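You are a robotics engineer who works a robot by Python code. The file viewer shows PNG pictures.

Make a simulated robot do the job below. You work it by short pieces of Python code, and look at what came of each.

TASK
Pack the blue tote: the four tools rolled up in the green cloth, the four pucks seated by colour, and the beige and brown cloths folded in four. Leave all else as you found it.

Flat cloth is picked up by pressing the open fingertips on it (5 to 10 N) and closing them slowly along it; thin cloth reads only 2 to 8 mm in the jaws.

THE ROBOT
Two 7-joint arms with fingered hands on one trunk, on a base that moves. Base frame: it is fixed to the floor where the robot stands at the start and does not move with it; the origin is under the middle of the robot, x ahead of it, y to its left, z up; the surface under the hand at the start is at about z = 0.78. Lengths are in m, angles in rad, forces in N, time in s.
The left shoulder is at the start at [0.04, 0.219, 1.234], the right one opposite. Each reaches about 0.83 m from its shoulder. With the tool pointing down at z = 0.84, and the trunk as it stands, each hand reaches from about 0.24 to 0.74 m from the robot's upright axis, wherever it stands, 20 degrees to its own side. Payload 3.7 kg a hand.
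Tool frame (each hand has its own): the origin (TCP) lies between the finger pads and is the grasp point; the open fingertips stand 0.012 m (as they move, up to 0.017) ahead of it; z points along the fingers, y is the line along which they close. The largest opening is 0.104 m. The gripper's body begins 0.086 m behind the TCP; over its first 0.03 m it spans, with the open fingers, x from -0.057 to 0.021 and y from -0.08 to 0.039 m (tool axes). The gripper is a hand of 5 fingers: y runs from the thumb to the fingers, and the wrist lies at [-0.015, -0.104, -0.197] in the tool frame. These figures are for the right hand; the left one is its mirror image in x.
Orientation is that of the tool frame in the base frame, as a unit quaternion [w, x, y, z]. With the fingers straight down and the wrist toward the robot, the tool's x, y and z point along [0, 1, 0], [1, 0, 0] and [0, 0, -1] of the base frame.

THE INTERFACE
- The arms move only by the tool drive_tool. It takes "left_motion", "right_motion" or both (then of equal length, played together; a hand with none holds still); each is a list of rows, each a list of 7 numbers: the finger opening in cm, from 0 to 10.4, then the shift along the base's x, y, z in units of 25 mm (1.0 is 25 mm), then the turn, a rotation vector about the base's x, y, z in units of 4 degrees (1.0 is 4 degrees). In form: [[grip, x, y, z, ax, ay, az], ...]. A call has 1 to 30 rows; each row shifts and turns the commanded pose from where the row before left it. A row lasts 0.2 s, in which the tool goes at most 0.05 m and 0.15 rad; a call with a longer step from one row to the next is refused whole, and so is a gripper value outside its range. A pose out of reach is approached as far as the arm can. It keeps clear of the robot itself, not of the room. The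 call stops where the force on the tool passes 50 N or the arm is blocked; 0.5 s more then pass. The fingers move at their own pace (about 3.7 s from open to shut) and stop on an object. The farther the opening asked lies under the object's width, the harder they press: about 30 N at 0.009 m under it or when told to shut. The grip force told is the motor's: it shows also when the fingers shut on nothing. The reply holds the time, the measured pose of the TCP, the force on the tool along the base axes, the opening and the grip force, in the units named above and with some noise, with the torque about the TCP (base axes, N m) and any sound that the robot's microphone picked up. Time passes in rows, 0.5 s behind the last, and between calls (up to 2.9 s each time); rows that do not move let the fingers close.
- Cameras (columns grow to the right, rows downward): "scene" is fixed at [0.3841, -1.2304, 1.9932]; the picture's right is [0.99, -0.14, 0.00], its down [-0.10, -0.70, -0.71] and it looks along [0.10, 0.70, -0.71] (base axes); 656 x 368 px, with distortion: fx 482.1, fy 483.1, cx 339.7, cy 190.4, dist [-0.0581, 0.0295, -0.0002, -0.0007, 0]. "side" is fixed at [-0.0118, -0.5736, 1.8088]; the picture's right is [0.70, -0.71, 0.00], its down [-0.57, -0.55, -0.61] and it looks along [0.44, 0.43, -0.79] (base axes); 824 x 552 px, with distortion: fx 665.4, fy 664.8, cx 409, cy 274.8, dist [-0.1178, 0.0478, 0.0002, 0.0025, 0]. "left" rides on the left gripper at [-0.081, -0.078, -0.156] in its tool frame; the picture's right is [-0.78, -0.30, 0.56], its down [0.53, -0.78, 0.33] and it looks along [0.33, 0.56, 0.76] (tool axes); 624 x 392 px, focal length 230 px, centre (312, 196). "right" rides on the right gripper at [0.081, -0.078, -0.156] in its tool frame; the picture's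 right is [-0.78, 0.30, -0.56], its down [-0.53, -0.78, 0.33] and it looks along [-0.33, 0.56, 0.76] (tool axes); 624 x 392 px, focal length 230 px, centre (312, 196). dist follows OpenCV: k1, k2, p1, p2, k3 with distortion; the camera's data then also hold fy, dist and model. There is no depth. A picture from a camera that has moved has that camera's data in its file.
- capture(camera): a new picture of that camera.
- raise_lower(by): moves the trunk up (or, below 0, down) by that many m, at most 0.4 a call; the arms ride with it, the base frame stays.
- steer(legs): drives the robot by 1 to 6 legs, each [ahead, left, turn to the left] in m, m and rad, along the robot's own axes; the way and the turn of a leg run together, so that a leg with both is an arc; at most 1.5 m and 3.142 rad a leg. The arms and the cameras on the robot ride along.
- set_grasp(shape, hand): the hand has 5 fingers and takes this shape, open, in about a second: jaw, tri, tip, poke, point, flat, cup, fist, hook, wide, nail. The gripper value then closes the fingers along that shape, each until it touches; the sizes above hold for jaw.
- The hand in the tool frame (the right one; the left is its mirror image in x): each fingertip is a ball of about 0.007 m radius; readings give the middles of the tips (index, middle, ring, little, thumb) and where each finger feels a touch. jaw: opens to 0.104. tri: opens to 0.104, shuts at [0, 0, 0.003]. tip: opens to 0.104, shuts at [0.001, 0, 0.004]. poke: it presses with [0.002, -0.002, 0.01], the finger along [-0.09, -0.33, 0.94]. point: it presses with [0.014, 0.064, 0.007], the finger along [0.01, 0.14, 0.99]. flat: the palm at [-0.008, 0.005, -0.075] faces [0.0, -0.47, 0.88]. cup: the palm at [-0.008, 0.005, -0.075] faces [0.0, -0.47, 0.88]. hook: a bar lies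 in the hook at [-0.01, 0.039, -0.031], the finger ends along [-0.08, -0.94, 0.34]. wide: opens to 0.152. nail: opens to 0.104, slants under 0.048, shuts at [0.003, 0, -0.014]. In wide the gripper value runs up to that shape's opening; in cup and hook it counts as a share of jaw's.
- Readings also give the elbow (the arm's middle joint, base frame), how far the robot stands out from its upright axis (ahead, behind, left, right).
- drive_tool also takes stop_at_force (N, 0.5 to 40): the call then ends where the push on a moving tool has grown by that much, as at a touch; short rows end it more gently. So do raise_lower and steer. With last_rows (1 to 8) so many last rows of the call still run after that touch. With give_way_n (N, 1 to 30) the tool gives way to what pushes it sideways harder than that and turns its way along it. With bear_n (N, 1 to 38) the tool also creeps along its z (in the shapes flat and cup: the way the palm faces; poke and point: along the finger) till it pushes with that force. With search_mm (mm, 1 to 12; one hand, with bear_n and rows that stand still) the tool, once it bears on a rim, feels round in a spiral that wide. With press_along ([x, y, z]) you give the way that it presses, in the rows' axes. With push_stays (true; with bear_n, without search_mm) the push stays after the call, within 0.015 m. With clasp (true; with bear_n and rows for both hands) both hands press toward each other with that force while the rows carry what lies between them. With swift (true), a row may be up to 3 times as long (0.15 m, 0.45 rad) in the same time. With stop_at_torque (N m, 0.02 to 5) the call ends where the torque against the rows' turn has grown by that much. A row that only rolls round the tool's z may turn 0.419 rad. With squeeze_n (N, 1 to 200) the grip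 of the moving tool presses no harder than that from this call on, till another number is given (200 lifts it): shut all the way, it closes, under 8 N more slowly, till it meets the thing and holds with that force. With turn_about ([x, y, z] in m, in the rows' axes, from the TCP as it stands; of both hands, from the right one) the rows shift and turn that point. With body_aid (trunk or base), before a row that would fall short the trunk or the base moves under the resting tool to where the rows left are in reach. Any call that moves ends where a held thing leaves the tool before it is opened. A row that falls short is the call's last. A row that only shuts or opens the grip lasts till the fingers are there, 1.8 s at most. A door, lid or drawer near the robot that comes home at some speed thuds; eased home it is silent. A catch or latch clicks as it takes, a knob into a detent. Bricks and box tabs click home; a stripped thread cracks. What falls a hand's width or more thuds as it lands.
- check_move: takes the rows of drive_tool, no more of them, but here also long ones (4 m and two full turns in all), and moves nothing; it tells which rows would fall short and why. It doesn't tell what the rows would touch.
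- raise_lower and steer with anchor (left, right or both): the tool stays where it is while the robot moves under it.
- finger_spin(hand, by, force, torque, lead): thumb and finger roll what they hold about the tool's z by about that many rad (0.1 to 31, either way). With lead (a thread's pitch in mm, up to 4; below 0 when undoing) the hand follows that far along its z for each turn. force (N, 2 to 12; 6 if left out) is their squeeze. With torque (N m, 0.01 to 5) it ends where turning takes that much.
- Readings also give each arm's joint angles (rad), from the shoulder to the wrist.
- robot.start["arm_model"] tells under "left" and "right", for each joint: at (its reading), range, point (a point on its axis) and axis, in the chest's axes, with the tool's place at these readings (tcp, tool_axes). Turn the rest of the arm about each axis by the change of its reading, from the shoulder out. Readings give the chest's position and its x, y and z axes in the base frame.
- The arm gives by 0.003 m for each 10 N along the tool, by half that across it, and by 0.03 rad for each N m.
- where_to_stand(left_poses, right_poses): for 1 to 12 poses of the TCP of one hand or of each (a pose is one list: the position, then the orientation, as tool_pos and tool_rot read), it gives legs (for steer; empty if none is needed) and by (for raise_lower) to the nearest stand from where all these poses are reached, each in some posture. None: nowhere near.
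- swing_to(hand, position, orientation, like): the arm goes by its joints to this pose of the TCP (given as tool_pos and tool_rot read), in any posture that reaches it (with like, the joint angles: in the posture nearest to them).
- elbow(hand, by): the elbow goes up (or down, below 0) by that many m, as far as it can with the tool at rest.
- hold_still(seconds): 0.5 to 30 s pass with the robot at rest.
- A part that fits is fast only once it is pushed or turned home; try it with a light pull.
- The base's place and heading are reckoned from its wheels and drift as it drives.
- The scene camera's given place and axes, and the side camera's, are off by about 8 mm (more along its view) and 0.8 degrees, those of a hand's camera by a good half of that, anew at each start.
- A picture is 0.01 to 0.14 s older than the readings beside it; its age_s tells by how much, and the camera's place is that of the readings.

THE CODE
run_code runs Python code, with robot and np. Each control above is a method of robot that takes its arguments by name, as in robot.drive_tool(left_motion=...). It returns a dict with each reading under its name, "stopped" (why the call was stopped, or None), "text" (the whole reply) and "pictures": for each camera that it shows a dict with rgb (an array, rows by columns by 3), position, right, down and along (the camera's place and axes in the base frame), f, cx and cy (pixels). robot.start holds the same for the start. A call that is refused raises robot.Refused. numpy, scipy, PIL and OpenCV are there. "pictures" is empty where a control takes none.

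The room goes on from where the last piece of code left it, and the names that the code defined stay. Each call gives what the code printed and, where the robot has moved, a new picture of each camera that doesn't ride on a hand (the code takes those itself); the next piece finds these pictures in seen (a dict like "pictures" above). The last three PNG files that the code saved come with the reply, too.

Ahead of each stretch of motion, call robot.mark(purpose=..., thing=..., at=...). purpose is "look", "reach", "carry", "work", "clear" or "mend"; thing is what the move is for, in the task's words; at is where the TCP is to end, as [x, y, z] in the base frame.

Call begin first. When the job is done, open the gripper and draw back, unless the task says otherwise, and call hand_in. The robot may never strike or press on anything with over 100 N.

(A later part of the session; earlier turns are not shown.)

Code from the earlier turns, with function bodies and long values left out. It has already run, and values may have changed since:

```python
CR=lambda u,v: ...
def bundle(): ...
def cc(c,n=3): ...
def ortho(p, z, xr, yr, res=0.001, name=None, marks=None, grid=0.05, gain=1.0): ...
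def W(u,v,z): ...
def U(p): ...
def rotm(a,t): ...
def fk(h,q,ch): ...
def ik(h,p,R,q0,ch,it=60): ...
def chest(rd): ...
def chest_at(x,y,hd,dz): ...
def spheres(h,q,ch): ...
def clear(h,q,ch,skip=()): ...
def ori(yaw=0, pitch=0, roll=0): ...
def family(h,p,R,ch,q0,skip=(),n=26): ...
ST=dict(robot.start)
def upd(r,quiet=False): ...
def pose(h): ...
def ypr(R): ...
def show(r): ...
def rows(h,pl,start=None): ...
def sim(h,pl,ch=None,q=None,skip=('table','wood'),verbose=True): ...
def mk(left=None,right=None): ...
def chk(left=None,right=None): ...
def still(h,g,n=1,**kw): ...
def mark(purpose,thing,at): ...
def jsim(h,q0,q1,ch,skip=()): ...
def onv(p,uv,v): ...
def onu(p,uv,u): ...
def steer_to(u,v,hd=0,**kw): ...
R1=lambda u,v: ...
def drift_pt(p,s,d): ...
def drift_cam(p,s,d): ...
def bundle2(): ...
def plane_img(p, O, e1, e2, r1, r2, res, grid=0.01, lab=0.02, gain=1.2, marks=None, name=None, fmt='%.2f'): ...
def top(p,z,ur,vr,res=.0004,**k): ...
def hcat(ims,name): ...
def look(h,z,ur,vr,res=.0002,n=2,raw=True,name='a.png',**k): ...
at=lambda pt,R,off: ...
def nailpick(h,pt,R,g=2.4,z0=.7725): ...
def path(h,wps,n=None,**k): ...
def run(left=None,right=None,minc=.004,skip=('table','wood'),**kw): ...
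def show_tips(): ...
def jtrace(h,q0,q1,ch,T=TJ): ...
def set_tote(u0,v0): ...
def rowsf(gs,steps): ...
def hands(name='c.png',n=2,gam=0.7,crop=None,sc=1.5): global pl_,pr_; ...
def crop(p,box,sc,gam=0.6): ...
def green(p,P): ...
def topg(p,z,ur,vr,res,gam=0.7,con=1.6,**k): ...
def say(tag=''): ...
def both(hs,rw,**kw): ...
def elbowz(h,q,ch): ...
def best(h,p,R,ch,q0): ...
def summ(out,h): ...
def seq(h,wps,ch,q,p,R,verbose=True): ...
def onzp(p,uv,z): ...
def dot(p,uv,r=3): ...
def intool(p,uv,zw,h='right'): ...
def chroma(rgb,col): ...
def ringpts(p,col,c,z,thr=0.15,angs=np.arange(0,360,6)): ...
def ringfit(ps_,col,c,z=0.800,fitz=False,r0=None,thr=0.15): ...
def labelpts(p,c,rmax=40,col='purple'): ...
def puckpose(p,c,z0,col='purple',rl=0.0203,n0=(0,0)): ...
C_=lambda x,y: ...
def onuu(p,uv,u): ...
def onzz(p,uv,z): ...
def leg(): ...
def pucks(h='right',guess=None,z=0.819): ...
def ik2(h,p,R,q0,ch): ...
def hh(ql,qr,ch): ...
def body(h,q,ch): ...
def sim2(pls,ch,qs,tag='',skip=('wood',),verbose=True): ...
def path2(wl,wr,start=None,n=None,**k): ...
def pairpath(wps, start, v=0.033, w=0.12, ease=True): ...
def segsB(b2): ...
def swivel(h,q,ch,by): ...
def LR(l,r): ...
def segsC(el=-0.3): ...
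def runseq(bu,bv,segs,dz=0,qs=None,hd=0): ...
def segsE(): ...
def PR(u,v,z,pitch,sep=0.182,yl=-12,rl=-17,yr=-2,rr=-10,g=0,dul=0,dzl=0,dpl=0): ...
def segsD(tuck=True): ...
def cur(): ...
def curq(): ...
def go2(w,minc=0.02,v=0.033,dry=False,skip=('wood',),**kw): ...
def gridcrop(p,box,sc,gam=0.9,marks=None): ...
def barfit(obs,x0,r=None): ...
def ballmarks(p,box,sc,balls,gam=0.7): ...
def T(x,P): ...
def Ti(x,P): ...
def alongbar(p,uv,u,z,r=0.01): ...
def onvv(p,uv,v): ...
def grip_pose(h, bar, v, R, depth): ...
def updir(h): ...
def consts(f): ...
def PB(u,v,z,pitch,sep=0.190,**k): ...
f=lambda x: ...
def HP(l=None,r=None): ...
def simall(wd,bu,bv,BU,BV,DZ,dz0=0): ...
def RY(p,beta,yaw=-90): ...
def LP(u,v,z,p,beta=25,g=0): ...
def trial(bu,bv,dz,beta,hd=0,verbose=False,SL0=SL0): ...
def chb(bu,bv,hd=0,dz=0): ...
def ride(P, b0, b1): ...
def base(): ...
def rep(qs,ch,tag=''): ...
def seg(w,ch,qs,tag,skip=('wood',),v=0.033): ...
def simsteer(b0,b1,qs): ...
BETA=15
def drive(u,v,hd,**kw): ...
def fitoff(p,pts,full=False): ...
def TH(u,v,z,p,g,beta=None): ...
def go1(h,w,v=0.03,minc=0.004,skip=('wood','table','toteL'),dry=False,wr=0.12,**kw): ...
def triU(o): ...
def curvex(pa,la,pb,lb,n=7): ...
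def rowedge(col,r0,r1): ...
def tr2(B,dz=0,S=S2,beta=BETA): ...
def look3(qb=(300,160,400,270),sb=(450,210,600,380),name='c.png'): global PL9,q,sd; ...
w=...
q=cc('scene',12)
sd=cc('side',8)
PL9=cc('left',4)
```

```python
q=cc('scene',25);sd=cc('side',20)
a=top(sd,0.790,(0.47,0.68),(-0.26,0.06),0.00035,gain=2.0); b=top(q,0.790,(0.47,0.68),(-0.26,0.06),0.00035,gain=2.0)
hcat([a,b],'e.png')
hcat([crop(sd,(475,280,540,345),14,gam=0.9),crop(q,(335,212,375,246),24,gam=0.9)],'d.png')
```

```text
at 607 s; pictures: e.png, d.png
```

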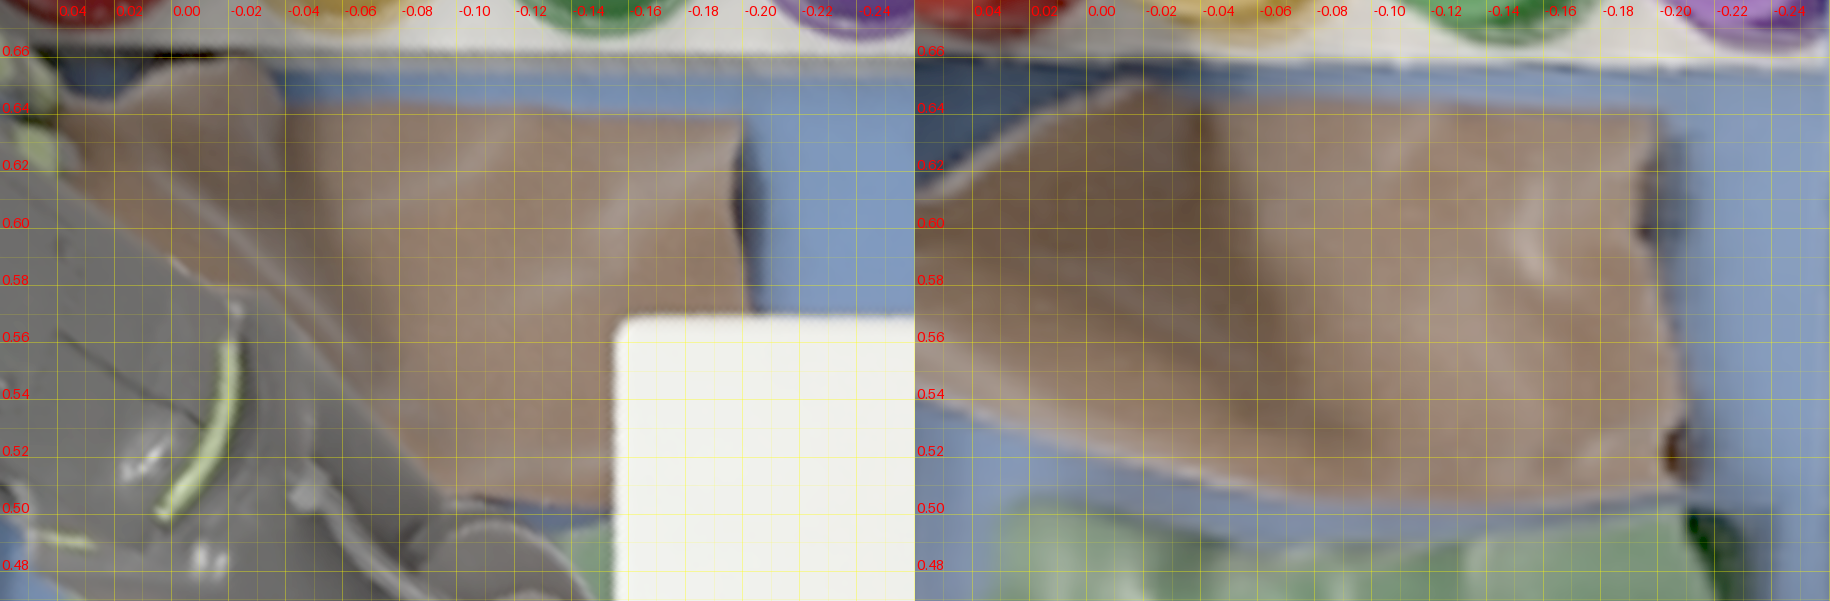

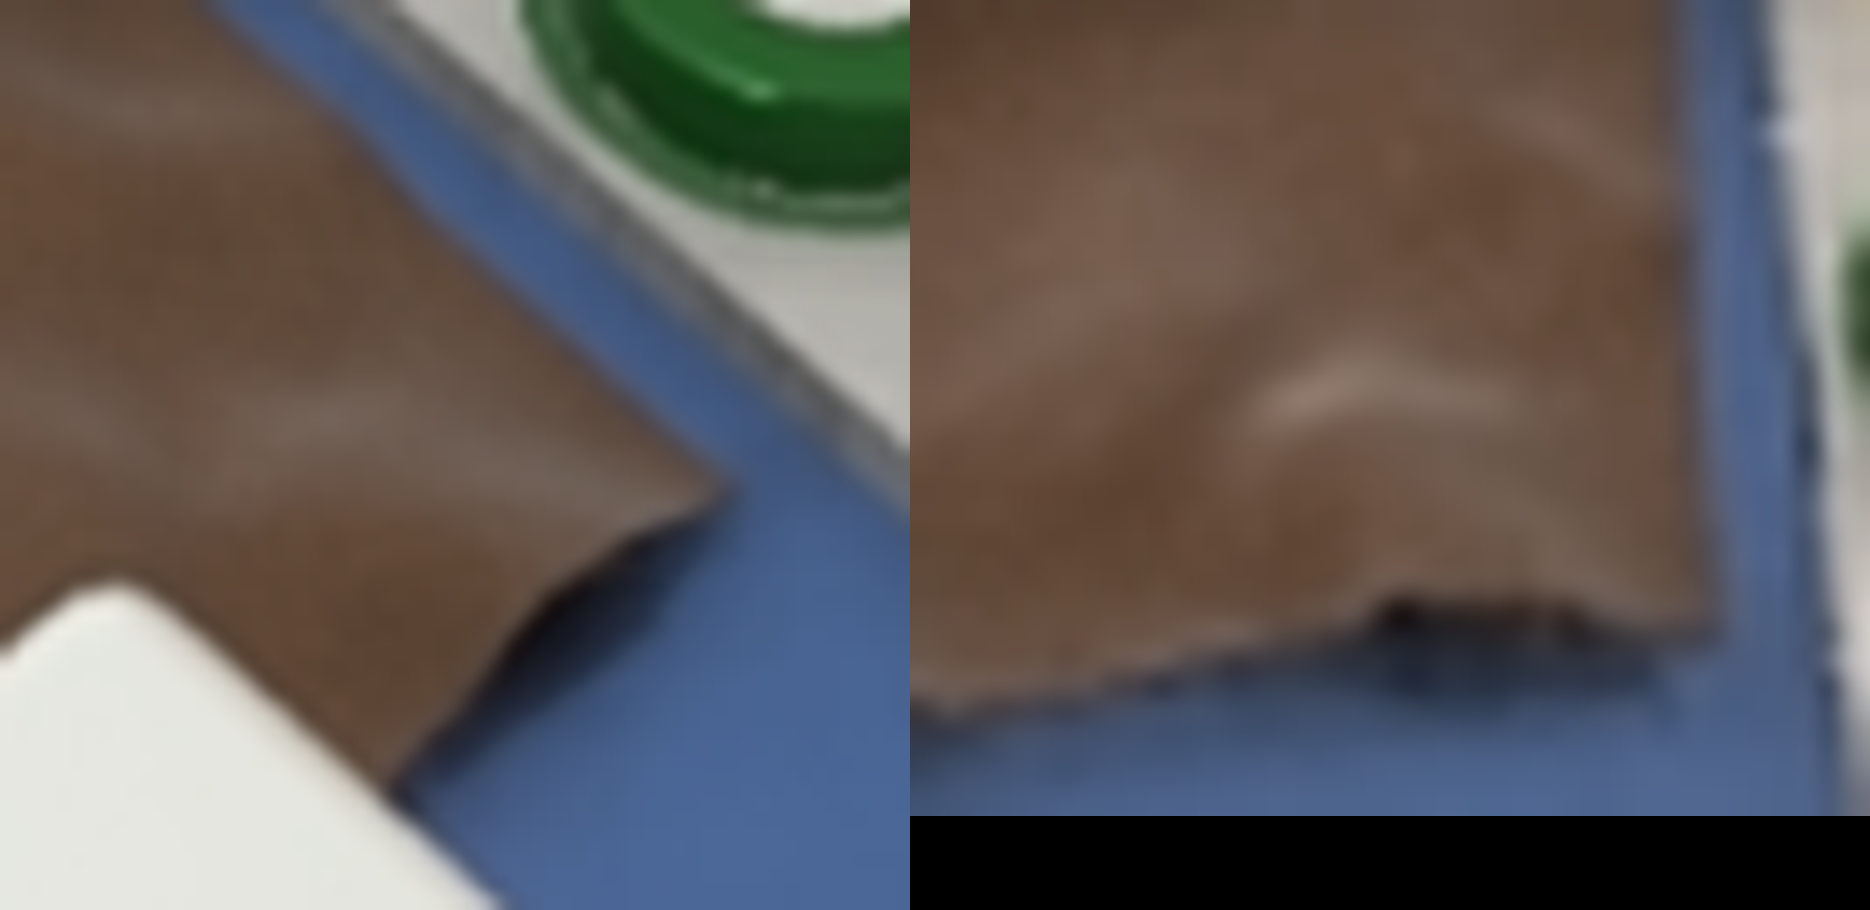

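```python
w=[LP(0.574,0.012,0.858,50,BETA),LP(0.564,0.021,0.856,50,BETA)]
go1('left',w,v=0.004,skip=('wood',),minc=0.015)
q=cc('scene',20);sd=cc('side',14)
a=top(sd,0.790,(0.47,0.68),(-0.26,0.06),0.00035,gain=2.0); b=top(q,0.790,(0.47,0.68),(-0.26,0.06),0.00035,gain=2.0)
hcat([a,b],'e.png')
hcat([crop(sd,(475,280,540,345),14,gam=0.9),crop(q,(335,212,375,246),24,gam=0.9)],'d.png')
```

```text
sim 9 hh (0.272, 'knuckle', 'upper', 0)
     l (0.043, 'toteL', 'hand', 1) err 0.000 body 0.095 lim 0.66 elb [0.29 0.4  0.96] [ 0.42  0.32 -0.71  1.27 -0.95  0.74  1.23]
     r (0.053, 'switch', 'upper', 0) err 0.000 body 0.142 lim 0.18 elb [ 0.34 -0.2   1.04] [ 0.84  0.22 -0.13  2.26 -0.21 -1.83  0.08]
t 609.2 stopped: None | base [0.0908, 0.1055, -0.177] chest z 1.2322
  left uvz [0.5639 0.0214 0.8559] ypr [-90.5  49.8  15.6] F [0.3, -0.4, -0.3] w 0.0 gf 13.1 elb [0.29 0.4  0.96] q [ 0.42  0.33 -0.72  1.29 -0.96  0.73  1.23] (0.049, 'toteL', 'hand')
  right uvz [ 0.5685 -0.219   1.2342] ypr [-15.7  38.1 -12.3] F [0.5, 0.2, -0.3] w 0.0366 gf 0.1 elb [ 0.34 -0.2   1.04] q [ 0.85  0.22 -0.14  2.27 -0.21 -1.84  0.08] (0.054, 'switch', 'upper')
   {"left joints allow a turn about the tool's z of": [4.014, -3.84], 'stops so far': '1, the hardest at 52 N'}
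at 610 s; pictures: scene, side, e.png, d.png
```

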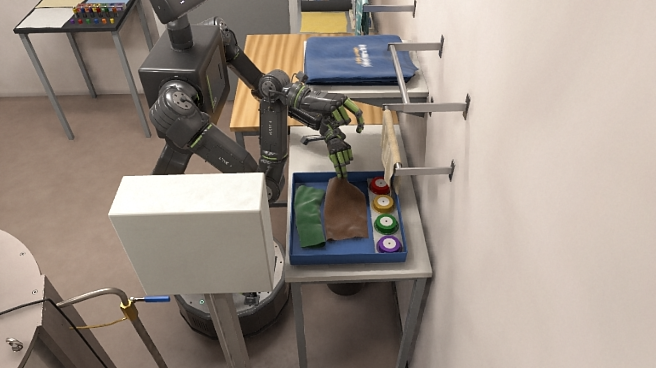

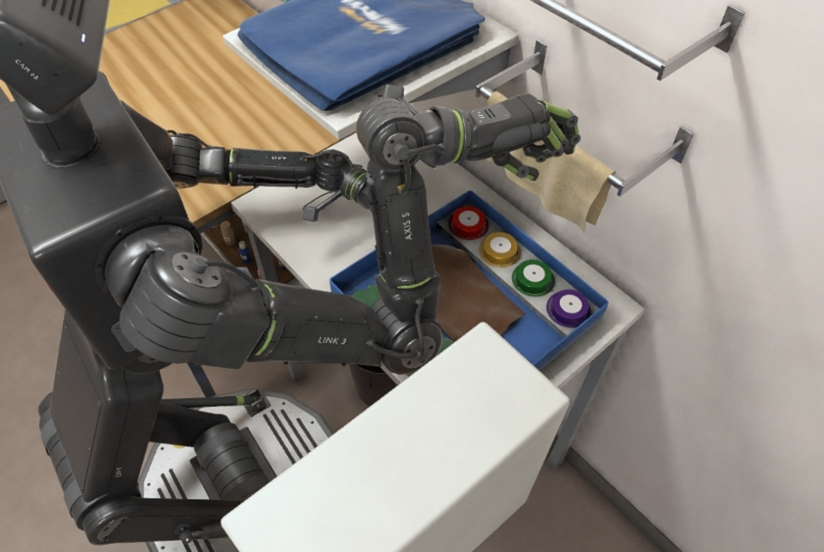

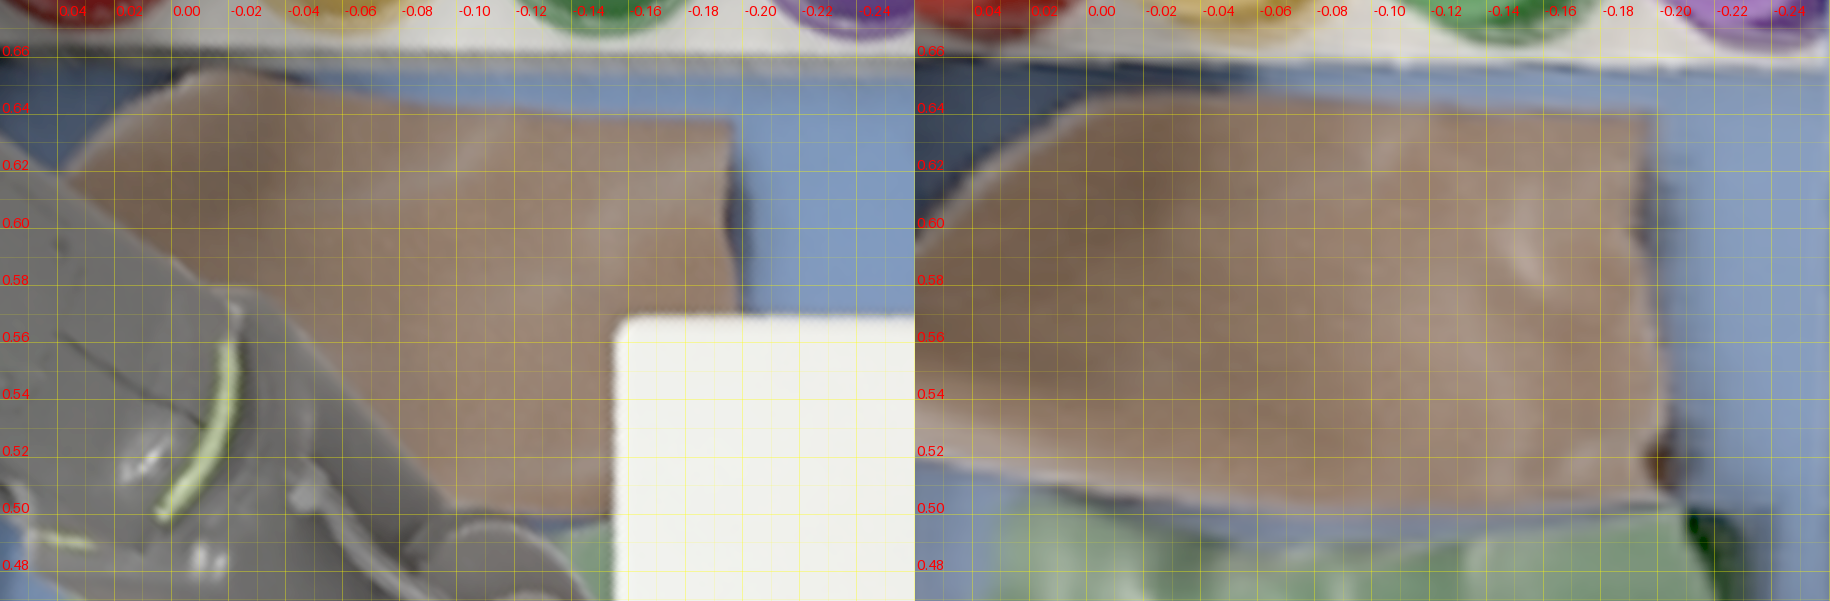

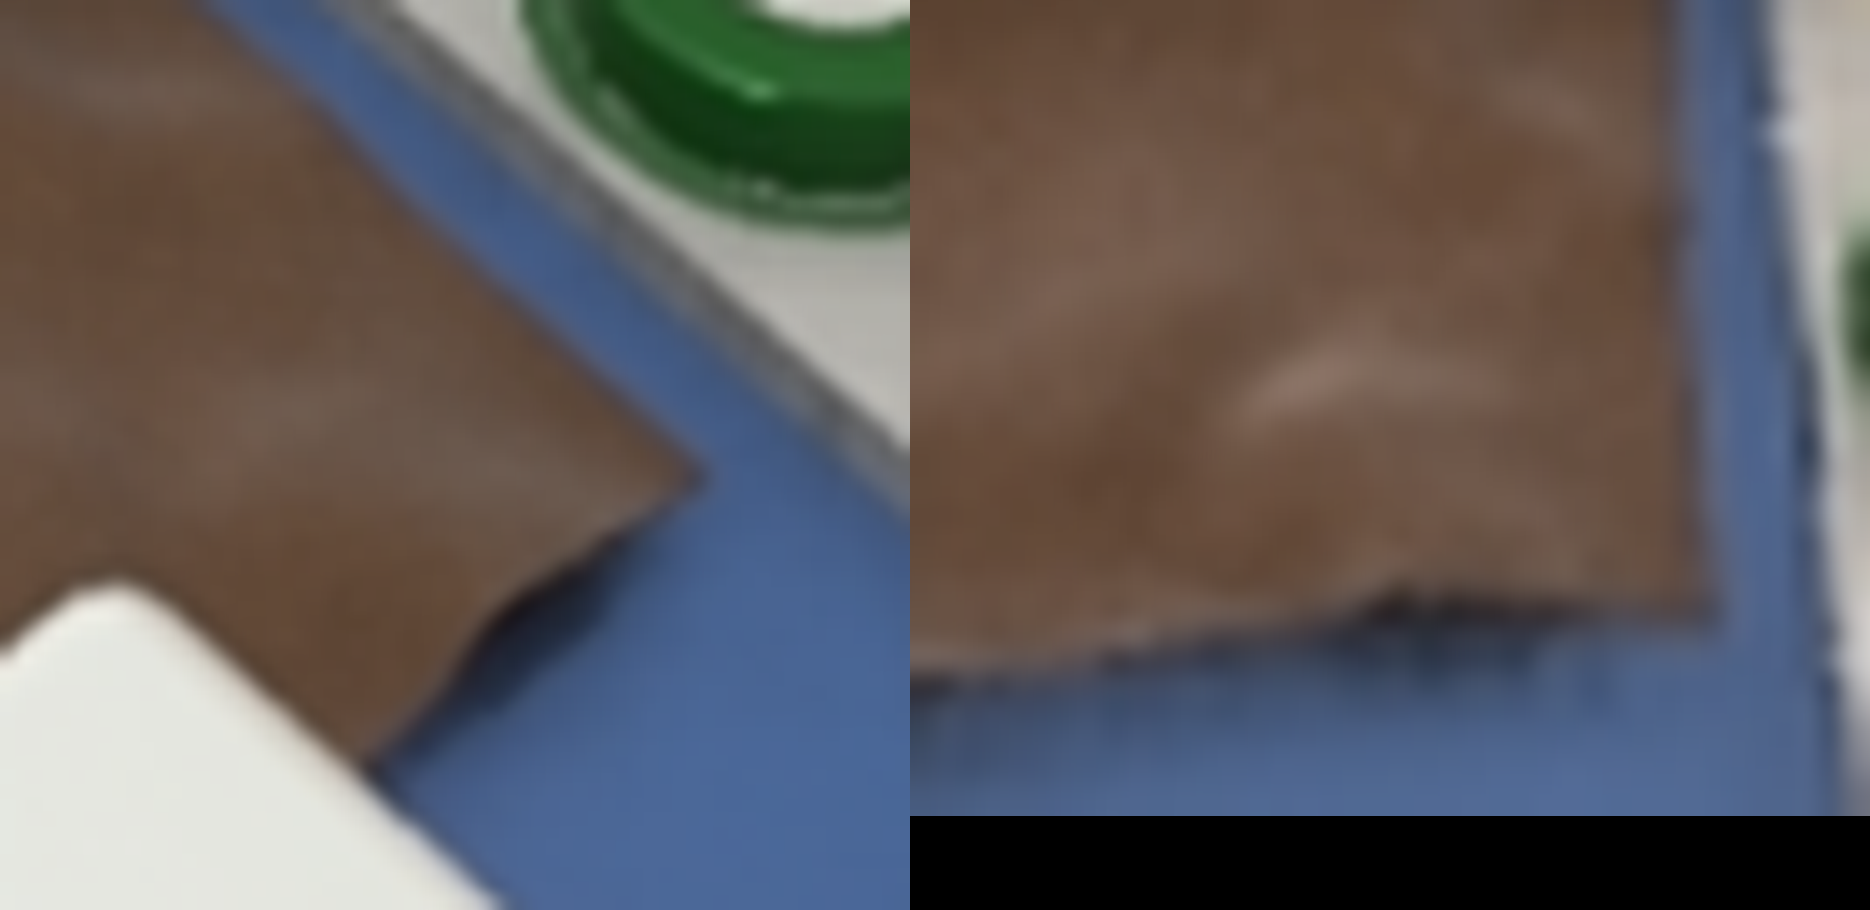

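```python
w=[LP(0.560,0.034,0.856,50,BETA),LP(0.568,0.047,0.857,50,BETA)]
go1('left',w,v=0.004,skip=('wood',),minc=0.015)
q=cc('scene',20);sd=cc('side',14)
a=top(sd,0.790,(0.47,0.68),(-0.26,0.06),0.00035,gain=2.0); b=top(q,0.790,(0.47,0.68),(-0.26,0.06),0.00035,gain=2.0)
hcat([a,b],'e.png')
hcat([crop(sd,(465,270,530,335),14,gam=0.9),crop(q,(335,207,375,241),24,gam=0.9)],'d.png')
```

```text
sim 9 hh (0.273, 'knuckle', 'upper', 0)
     l (0.047, 'toteL', 'hand', 0) err 0.000 body 0.108 lim 0.73 elb [0.29 0.41 0.96] [ 0.41  0.37 -0.69  1.28 -0.93  0.78  1.22]
     r (0.053, 'switch', 'upper', 0) err 0.000 body 0.142 lim 0.18 elb [ 0.34 -0.2   1.04] [ 0.84  0.22 -0.13  2.26 -0.21 -1.83  0.08]
t 611.9 stopped: None | base [0.0908, 0.1055, -0.177] chest z 1.2322
  left uvz [0.5682 0.0465 0.8569] ypr [-90.   49.7  14.9] F [0.3, -0.2, -0.1] w 0.0 gf 13.6 elb [0.29 0.42 0.97] q [ 0.41  0.38 -0.7   1.29 -0.93  0.77  1.23] (0.065, 'toteL', 'knuckle')
  right uvz [ 0.5685 -0.2189  1.2342] ypr [-15.8  38.2 -12.5] F [0.1, 0.3, -0.3] w 0.0366 gf 0.0 elb [ 0.34 -0.2   1.04] q [ 0.85  0.22 -0.14  2.27 -0.21 -1.84  0.08] (0.055, 'switch', 'upper')
   {"left joints allow a turn about the tool's z of": [4.014, -4.189], 'stops so far': '1, the hardest at 52 N'}
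at 617 s; pictures: scene, side, e.png, d.png
```

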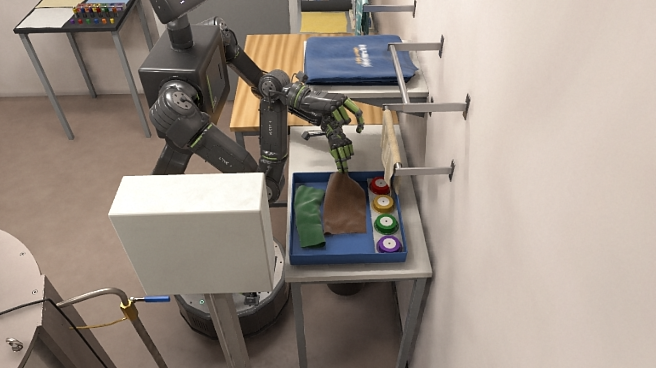

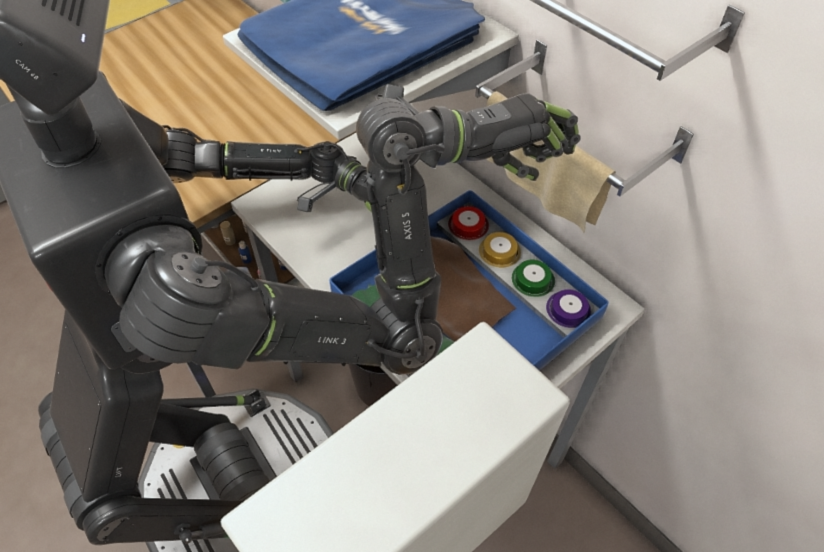

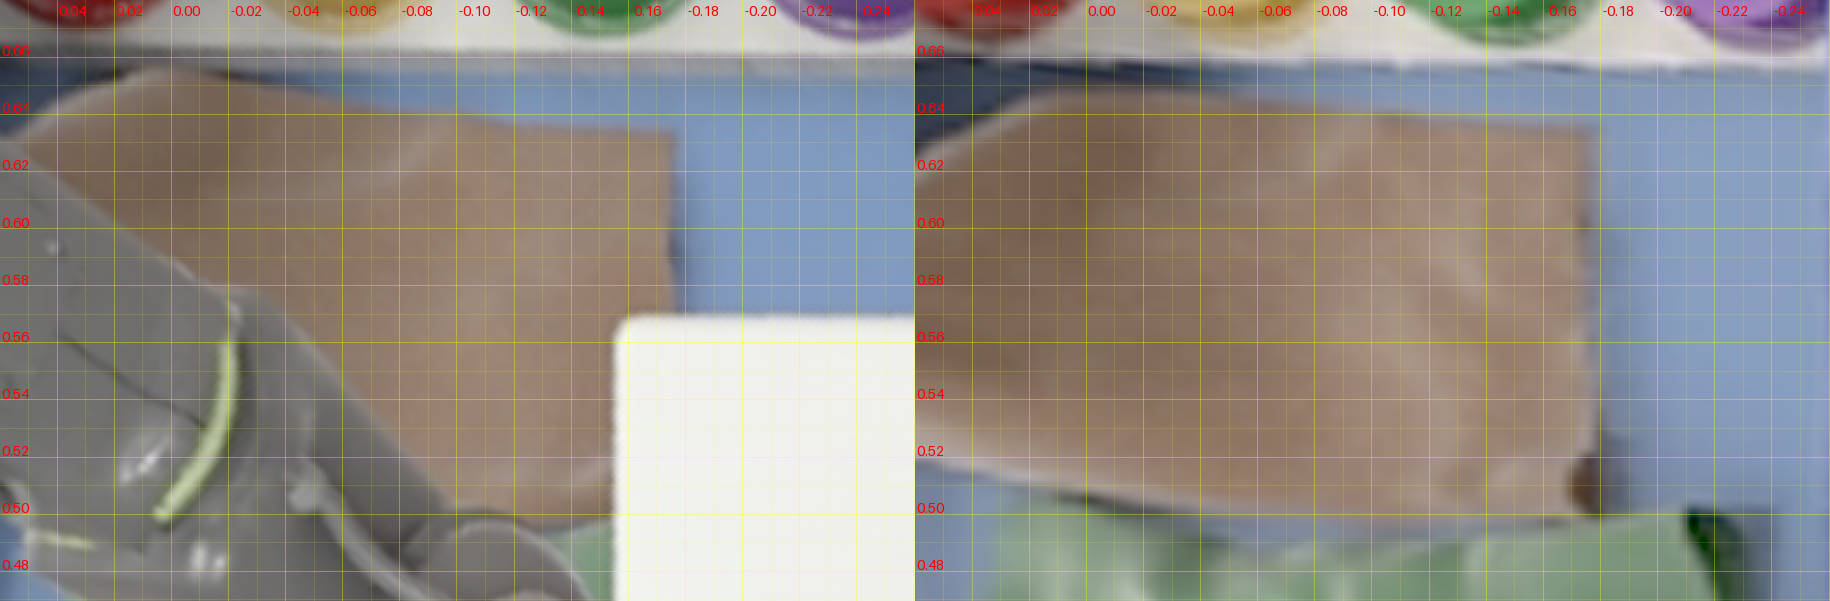

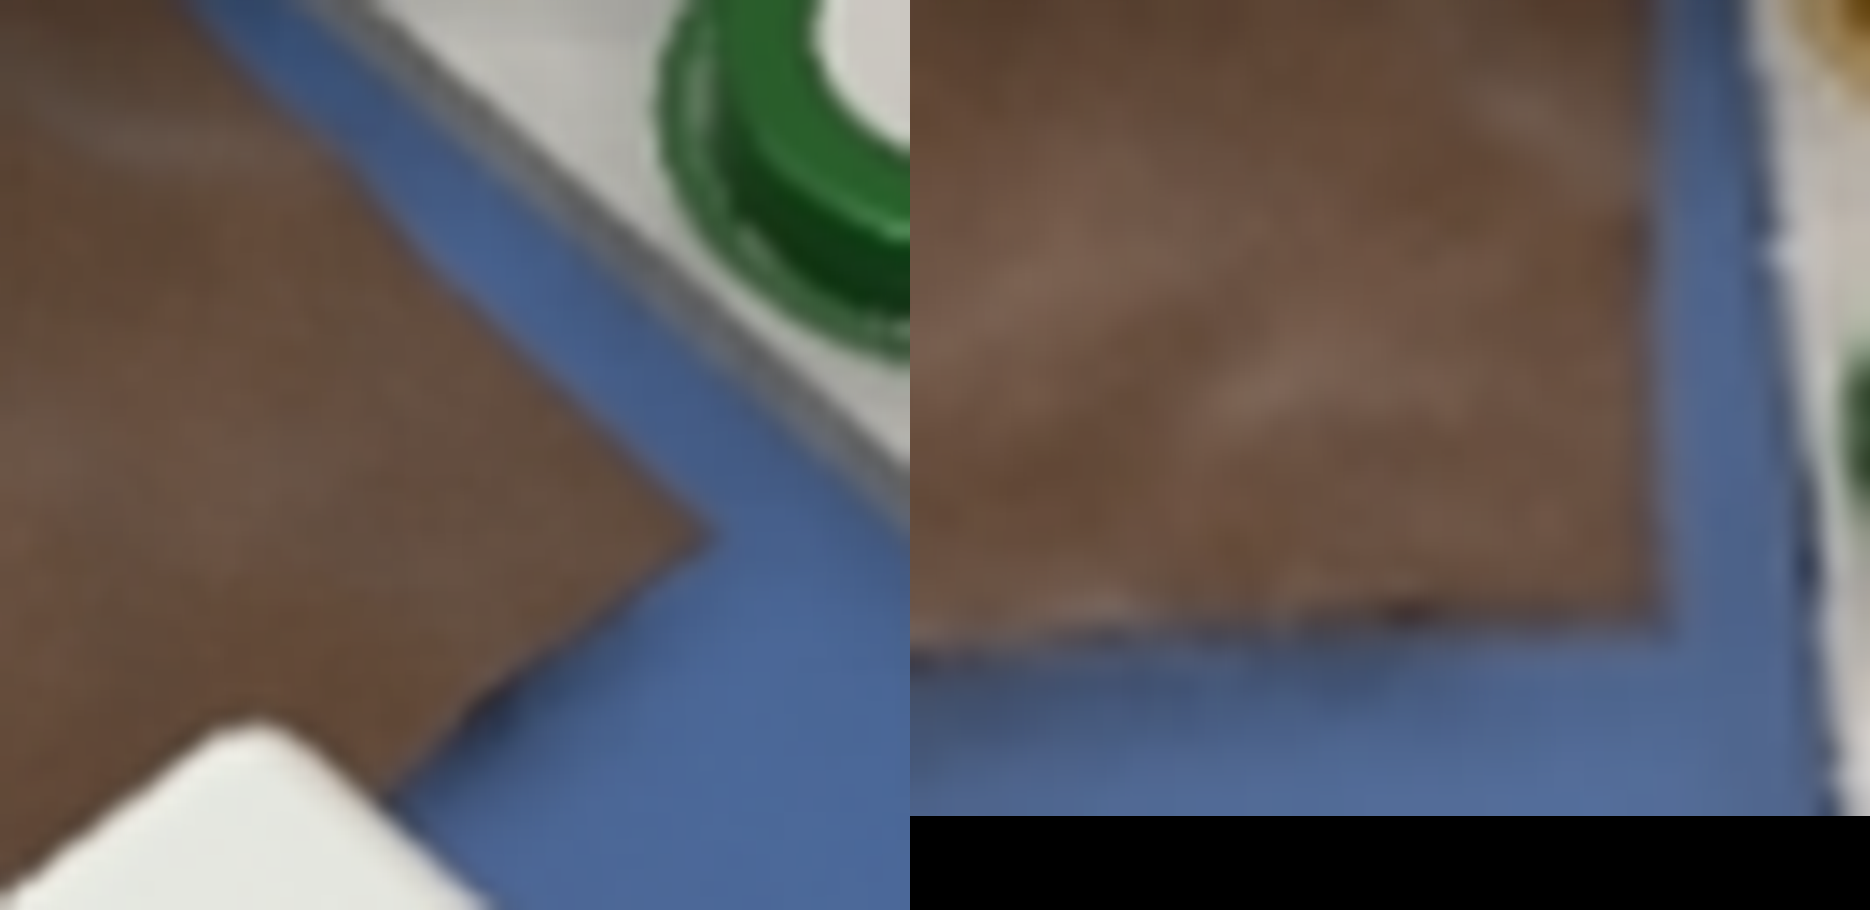

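```python
for pe in (35,25,15):
    w=[LP(0.567,0.0,0.880,(50*3+pe)/4,BETA),LP(0.566,-0.055,0.884,(50+pe)/2,BETA),LP(0.565,-0.105,0.862,(50+3*pe)/4,BETA),LP(0.565,-0.135,0.832,pe,BETA),LP(0.565,-0.152,0.81,pe,BETA),LP(0.565,-0.18,0.83,pe,BETA)]
    print(pe); go1('left',w,v=0.0105,skip=('wood',),dry=True)
```

```text
35
sim 32 hh (0.157, 'cam', 'upper', 31)
     l (0.022, 'toteL', 'wrist', 24) err 0.000 body 0.057 lim 0.27 elb [0.37 0.24 1.02] [ 0.81 -0.13 -1.25  0.78 -0.92  0.34  1.36]
     r (0.053, 'switch', 'upper', 0) err 0.000 body 0.142 lim 0.18 elb [ 0.34 -0.2   1.04] [ 0.84  0.22 -0.13  2.26 -0.21 -1.83  0.08]
25
sim 32 hh (0.135, 'cam', 'upper', 31)
     l (0.05, 'toteN', 'cam', 25) err 0.000 body 0.089 lim 0.26 elb [0.38 0.24 1.04] [ 0.9  -0.14 -1.36  0.83 -1.49  0.33  2.01]
     r (0.053, 'switch', 'upper', 0) err 0.000 body 0.142 lim 0.18 elb [ 0.34 -0.2   1.04] [ 0.84  0.22 -0.13  2.26 -0.21 -1.83  0.08]
15
sim 32 hh (0.113, 'cam', 'upper', 31)
     l (0.029, 'shelf', 'upper', 21) err 0.000 body 0.106 lim 0.21 elb [0.39 0.22 1.07] [ 1.   -0.19 -1.47  0.81 -1.77  0.43  2.41]
     r (0.053, 'switch', 'upper', 0) err 0.000 body 0.142 lim 0.18 elb [ 0.34 -0.2   1.04] [ 0.84  0.22 -0.13  2.26 -0.21 -1.83  0.08]
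at 617 s; pictures: none, as the robot has not moved
```

```python
w=[LP(0.567,0.0,0.878,45,BETA),LP(0.566,-0.055,0.882,38,BETA),LP(0.565,-0.100,0.864,31,BETA),LP(0.565,-0.122,0.845,28,BETA)]
mark('work','brown cloth',W(0.565,-0.155,0.81))
go1('left',w,v=0.0105,skip=('wood',),minc=0.02)
q=cc('scene',12);sd=cc('side',8);PL9=cc('left',4)
hcat([gridcrop(sd,(420,225,535,345),5.5,gam=0.5),gridcrop(q,(316,170,376,246),8.5,gam=0.5),crop(PL9,(250,170,520,392),3)],'c.png')
```

```text
sim 22 hh (0.176, 'cam', 'upper', 20)
     l (0.061, 'shelf', 'upper', 18) err 0.000 body 0.116 lim 0.50 elb [0.39 0.31 1.03] [ 0.88  0.1  -1.37  1.13 -1.52  0.31  2.1 ]
     r (0.053, 'switch', 'upper', 0) err 0.000 body 0.142 lim 0.18 elb [ 0.34 -0.2   1.04] [ 0.84  0.22 -0.13  2.26 -0.21 -1.83  0.08]
t 622.8 stopped: None | base [0.0908, 0.1055, -0.177] chest z 1.2327
  left uvz [ 0.5644 -0.1225  0.8447] ypr [-89.8  28.3  14.9] F [0.6, 0.2, -0.5] w 0.0 gf 13.2 elb [0.39 0.31 1.03] q [ 0.85  0.1  -1.32  1.15 -1.58  0.32  2.13] (0.068, 'shelf', 'upper')
  right uvz [ 0.5682 -0.2198  1.2336] ypr [-15.7  38.1 -12.3] F [0.4, -0.2, -0.2] w 0.0366 gf 0.1 elb [ 0.34 -0.2   1.04] q [ 0.84  0.22 -0.14  2.27 -0.21 -1.84  0.08] (0.054, 'switch', 'upper')
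   {"left joints allow a turn about the tool's z of": [1.222, 0.0], 'stops so far': '1, the hardest at 52 N'}
at 623 s; pictures: scene, side, c.png
```

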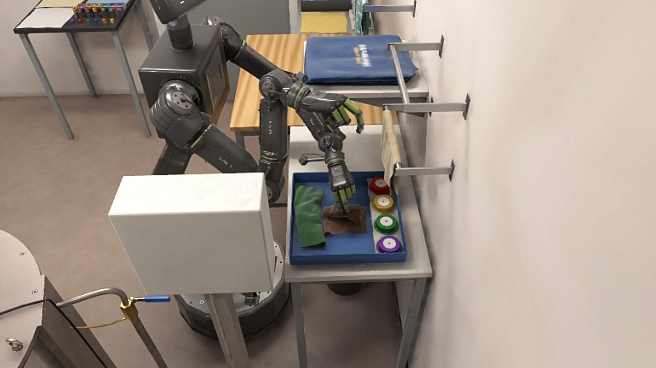

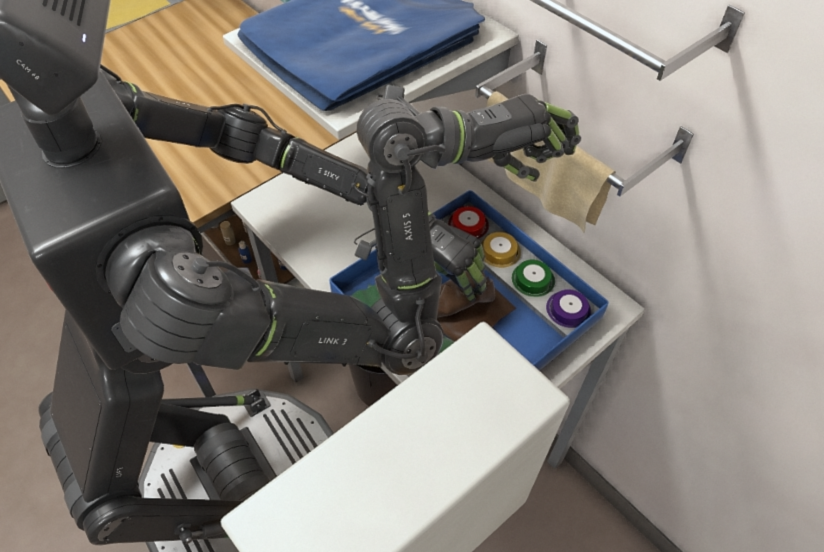

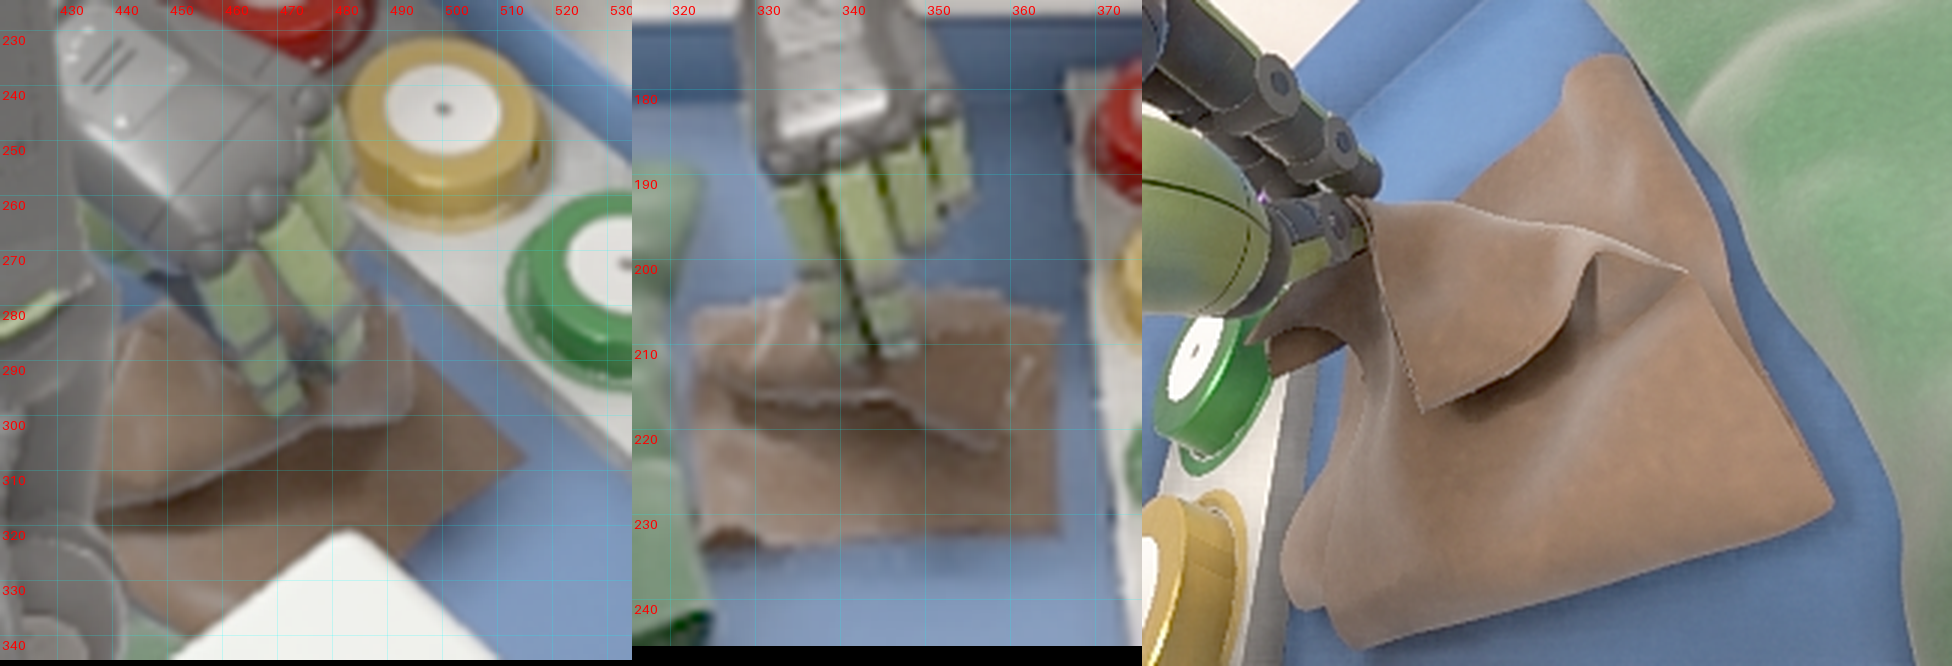

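```python
def px(x,y): return (250+(x-1142)/3,170+y/3)
print('near right corner',onzp(PL9,px(1628,56),0.790).round(4),onzp(PL9,px(1628,56),0.783).round(4))
print('right edge',onzp(PL9,px(1520,140),0.783).round(4),onzp(PL9,px(1460,198),0.783).round(4))
print('fold near',onzp(PL9,px(1832,505),0.790).round(4),'fold far',onzp(PL9,px(1360,648),0.790).round(4),'inner far',onzp(PL9,px(1295,607),0.790).round(4))
print('near edge',onzp(PL9,px(1720,240),0.785).round(4))
for pe in (10,0,-12):
    w=[LP(0.563,-0.138,0.830,(28+pe)/2,BETA),LP(0.562,-0.152,0.812,pe,BETA),LP(0.562,-0.18,0.82,pe,BETA)]
    print(pe); go1('left',w,v=0.0105,skip=('wood',),dry=True,wr=0.06)
```

```text
near right corner [ 0.4964 -0.1673  0.79  ] [ 0.4989 -0.1765  0.783 ]
right edge [ 0.5436 -0.1746  0.783 ] [ 0.5731 -0.1681  0.783 ]
fold near [ 0.4962 -0.0464  0.79  ] fold far [ 0.6116 -0.0445  0.79  ] inner far [ 0.6409 -0.0575  0.79  ]
near edge [ 0.4964 -0.1016  0.785 ]
10
sim 11 hh (0.106, 'cam', 'upper', 10)
     l (0.018, 'shelf', 'upper', 10) err 0.002 body 0.108 lim 0.17 elb [0.4  0.21 1.08] [ 1.05 -0.23 -1.57  0.77 -1.79  0.45  2.51]
     r (0.052, 'switch', 'upper', 0) err 0.000 body 0.142 lim 0.18 elb [ 0.33 -0.2   1.04] [ 0.84  0.22 -0.13  2.26 -0.21 -1.83  0.08]
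0
sim 14 hh (0.104, 'cam', 'upper', 10)
     l (0.003, 'shelf', 'upper', 10) err 0.043 body 0.104 lim 0.15 elb [0.39 0.21 1.07] [ 1.   -0.21 -1.38  0.81 -2.16  0.72  2.65]
     r (0.052, 'switch', 'upper', 0) err 0.000 body 0.142 lim 0.18 elb [ 0.33 -0.2   1.04] [ 0.84  0.22 -0.13  2.26 -0.21 -1.83  0.08]
-12
sim 19 hh (0.097, 'cam', 'upper', 18)
     l (-0.015, 'shelf', 'upper', 12) err 0.074 body 0.110 lim 0.12 elb [0.41 0.19 1.11] [ 1.15 -0.27 -1.61  0.76 -2.04  0.81  2.79]
     r (0.052, 'switch', 'upper', 0) err 0.000 body 0.142 lim 0.18 elb [ 0.33 -0.2   1.04] [ 0.84  0.22 -0.13  2.26 -0.21 -1.83  0.08]
at 623 s; pictures: none, as the robot has not moved
```

```python
w=[LP(0.562,-0.140,0.827,25,BETA),LP(0.561,-0.151,0.807,22,BETA)]
go1('left',w,v=0.007,skip=('wood',),minc=0.02,wr=0.05)
q=cc('scene',12);sd=cc('side',8);PL9=cc('left',4)
hcat([gridcrop(sd,(420,245,535,355),5.5,gam=0.5),gridcrop(q,(316,185,376,246),8.5,gam=0.5),gridcrop(PL9,(250,160,520,392),3,gam=0.6)],'c.png')
```

```text
sim 9 hh (0.159, 'cam', 'upper', 7)
     l (0.051, 'toteN', 'cam', 8) err 0.000 body 0.095 lim 0.34 elb [0.38 0.26 1.03] [ 0.87 -0.06 -1.37  0.91 -1.61  0.34  2.12]
     r (0.052, 'switch', 'upper', 0) err 0.000 body 0.142 lim 0.18 elb [ 0.33 -0.2   1.04] [ 0.84  0.22 -0.13  2.26 -0.21 -1.83  0.08]
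t 625.0 stopped: None | base [0.0908, 0.1055, -0.177] chest z 1.2327
  left uvz [ 0.5609 -0.1514  0.8071] ypr [-90.1  22.   15. ] F [0.5, 0.9, -0.4] w 0.0 gf 13.3 elb [0.39 0.27 1.04] q [ 0.92 -0.04 -1.48  0.93 -1.54  0.29  2.15] (0.052, 'toteN', 'cam')
  right uvz [ 0.5682 -0.2198  1.2338] ypr [-15.7  38.1 -12.3] F [0.4, -0.2, -0.3] w 0.0366 gf 0.0 elb [ 0.34 -0.2   1.04] q [ 0.85  0.22 -0.14  2.27 -0.22 -1.84  0.08] (0.053, 'switch', 'upper')
   {"left joints allow a turn about the tool's z of": [0.698, 0.0], 'stops so far': '1, the hardest at 52 N'}
at 625 s; pictures: scene, side, c.png
```

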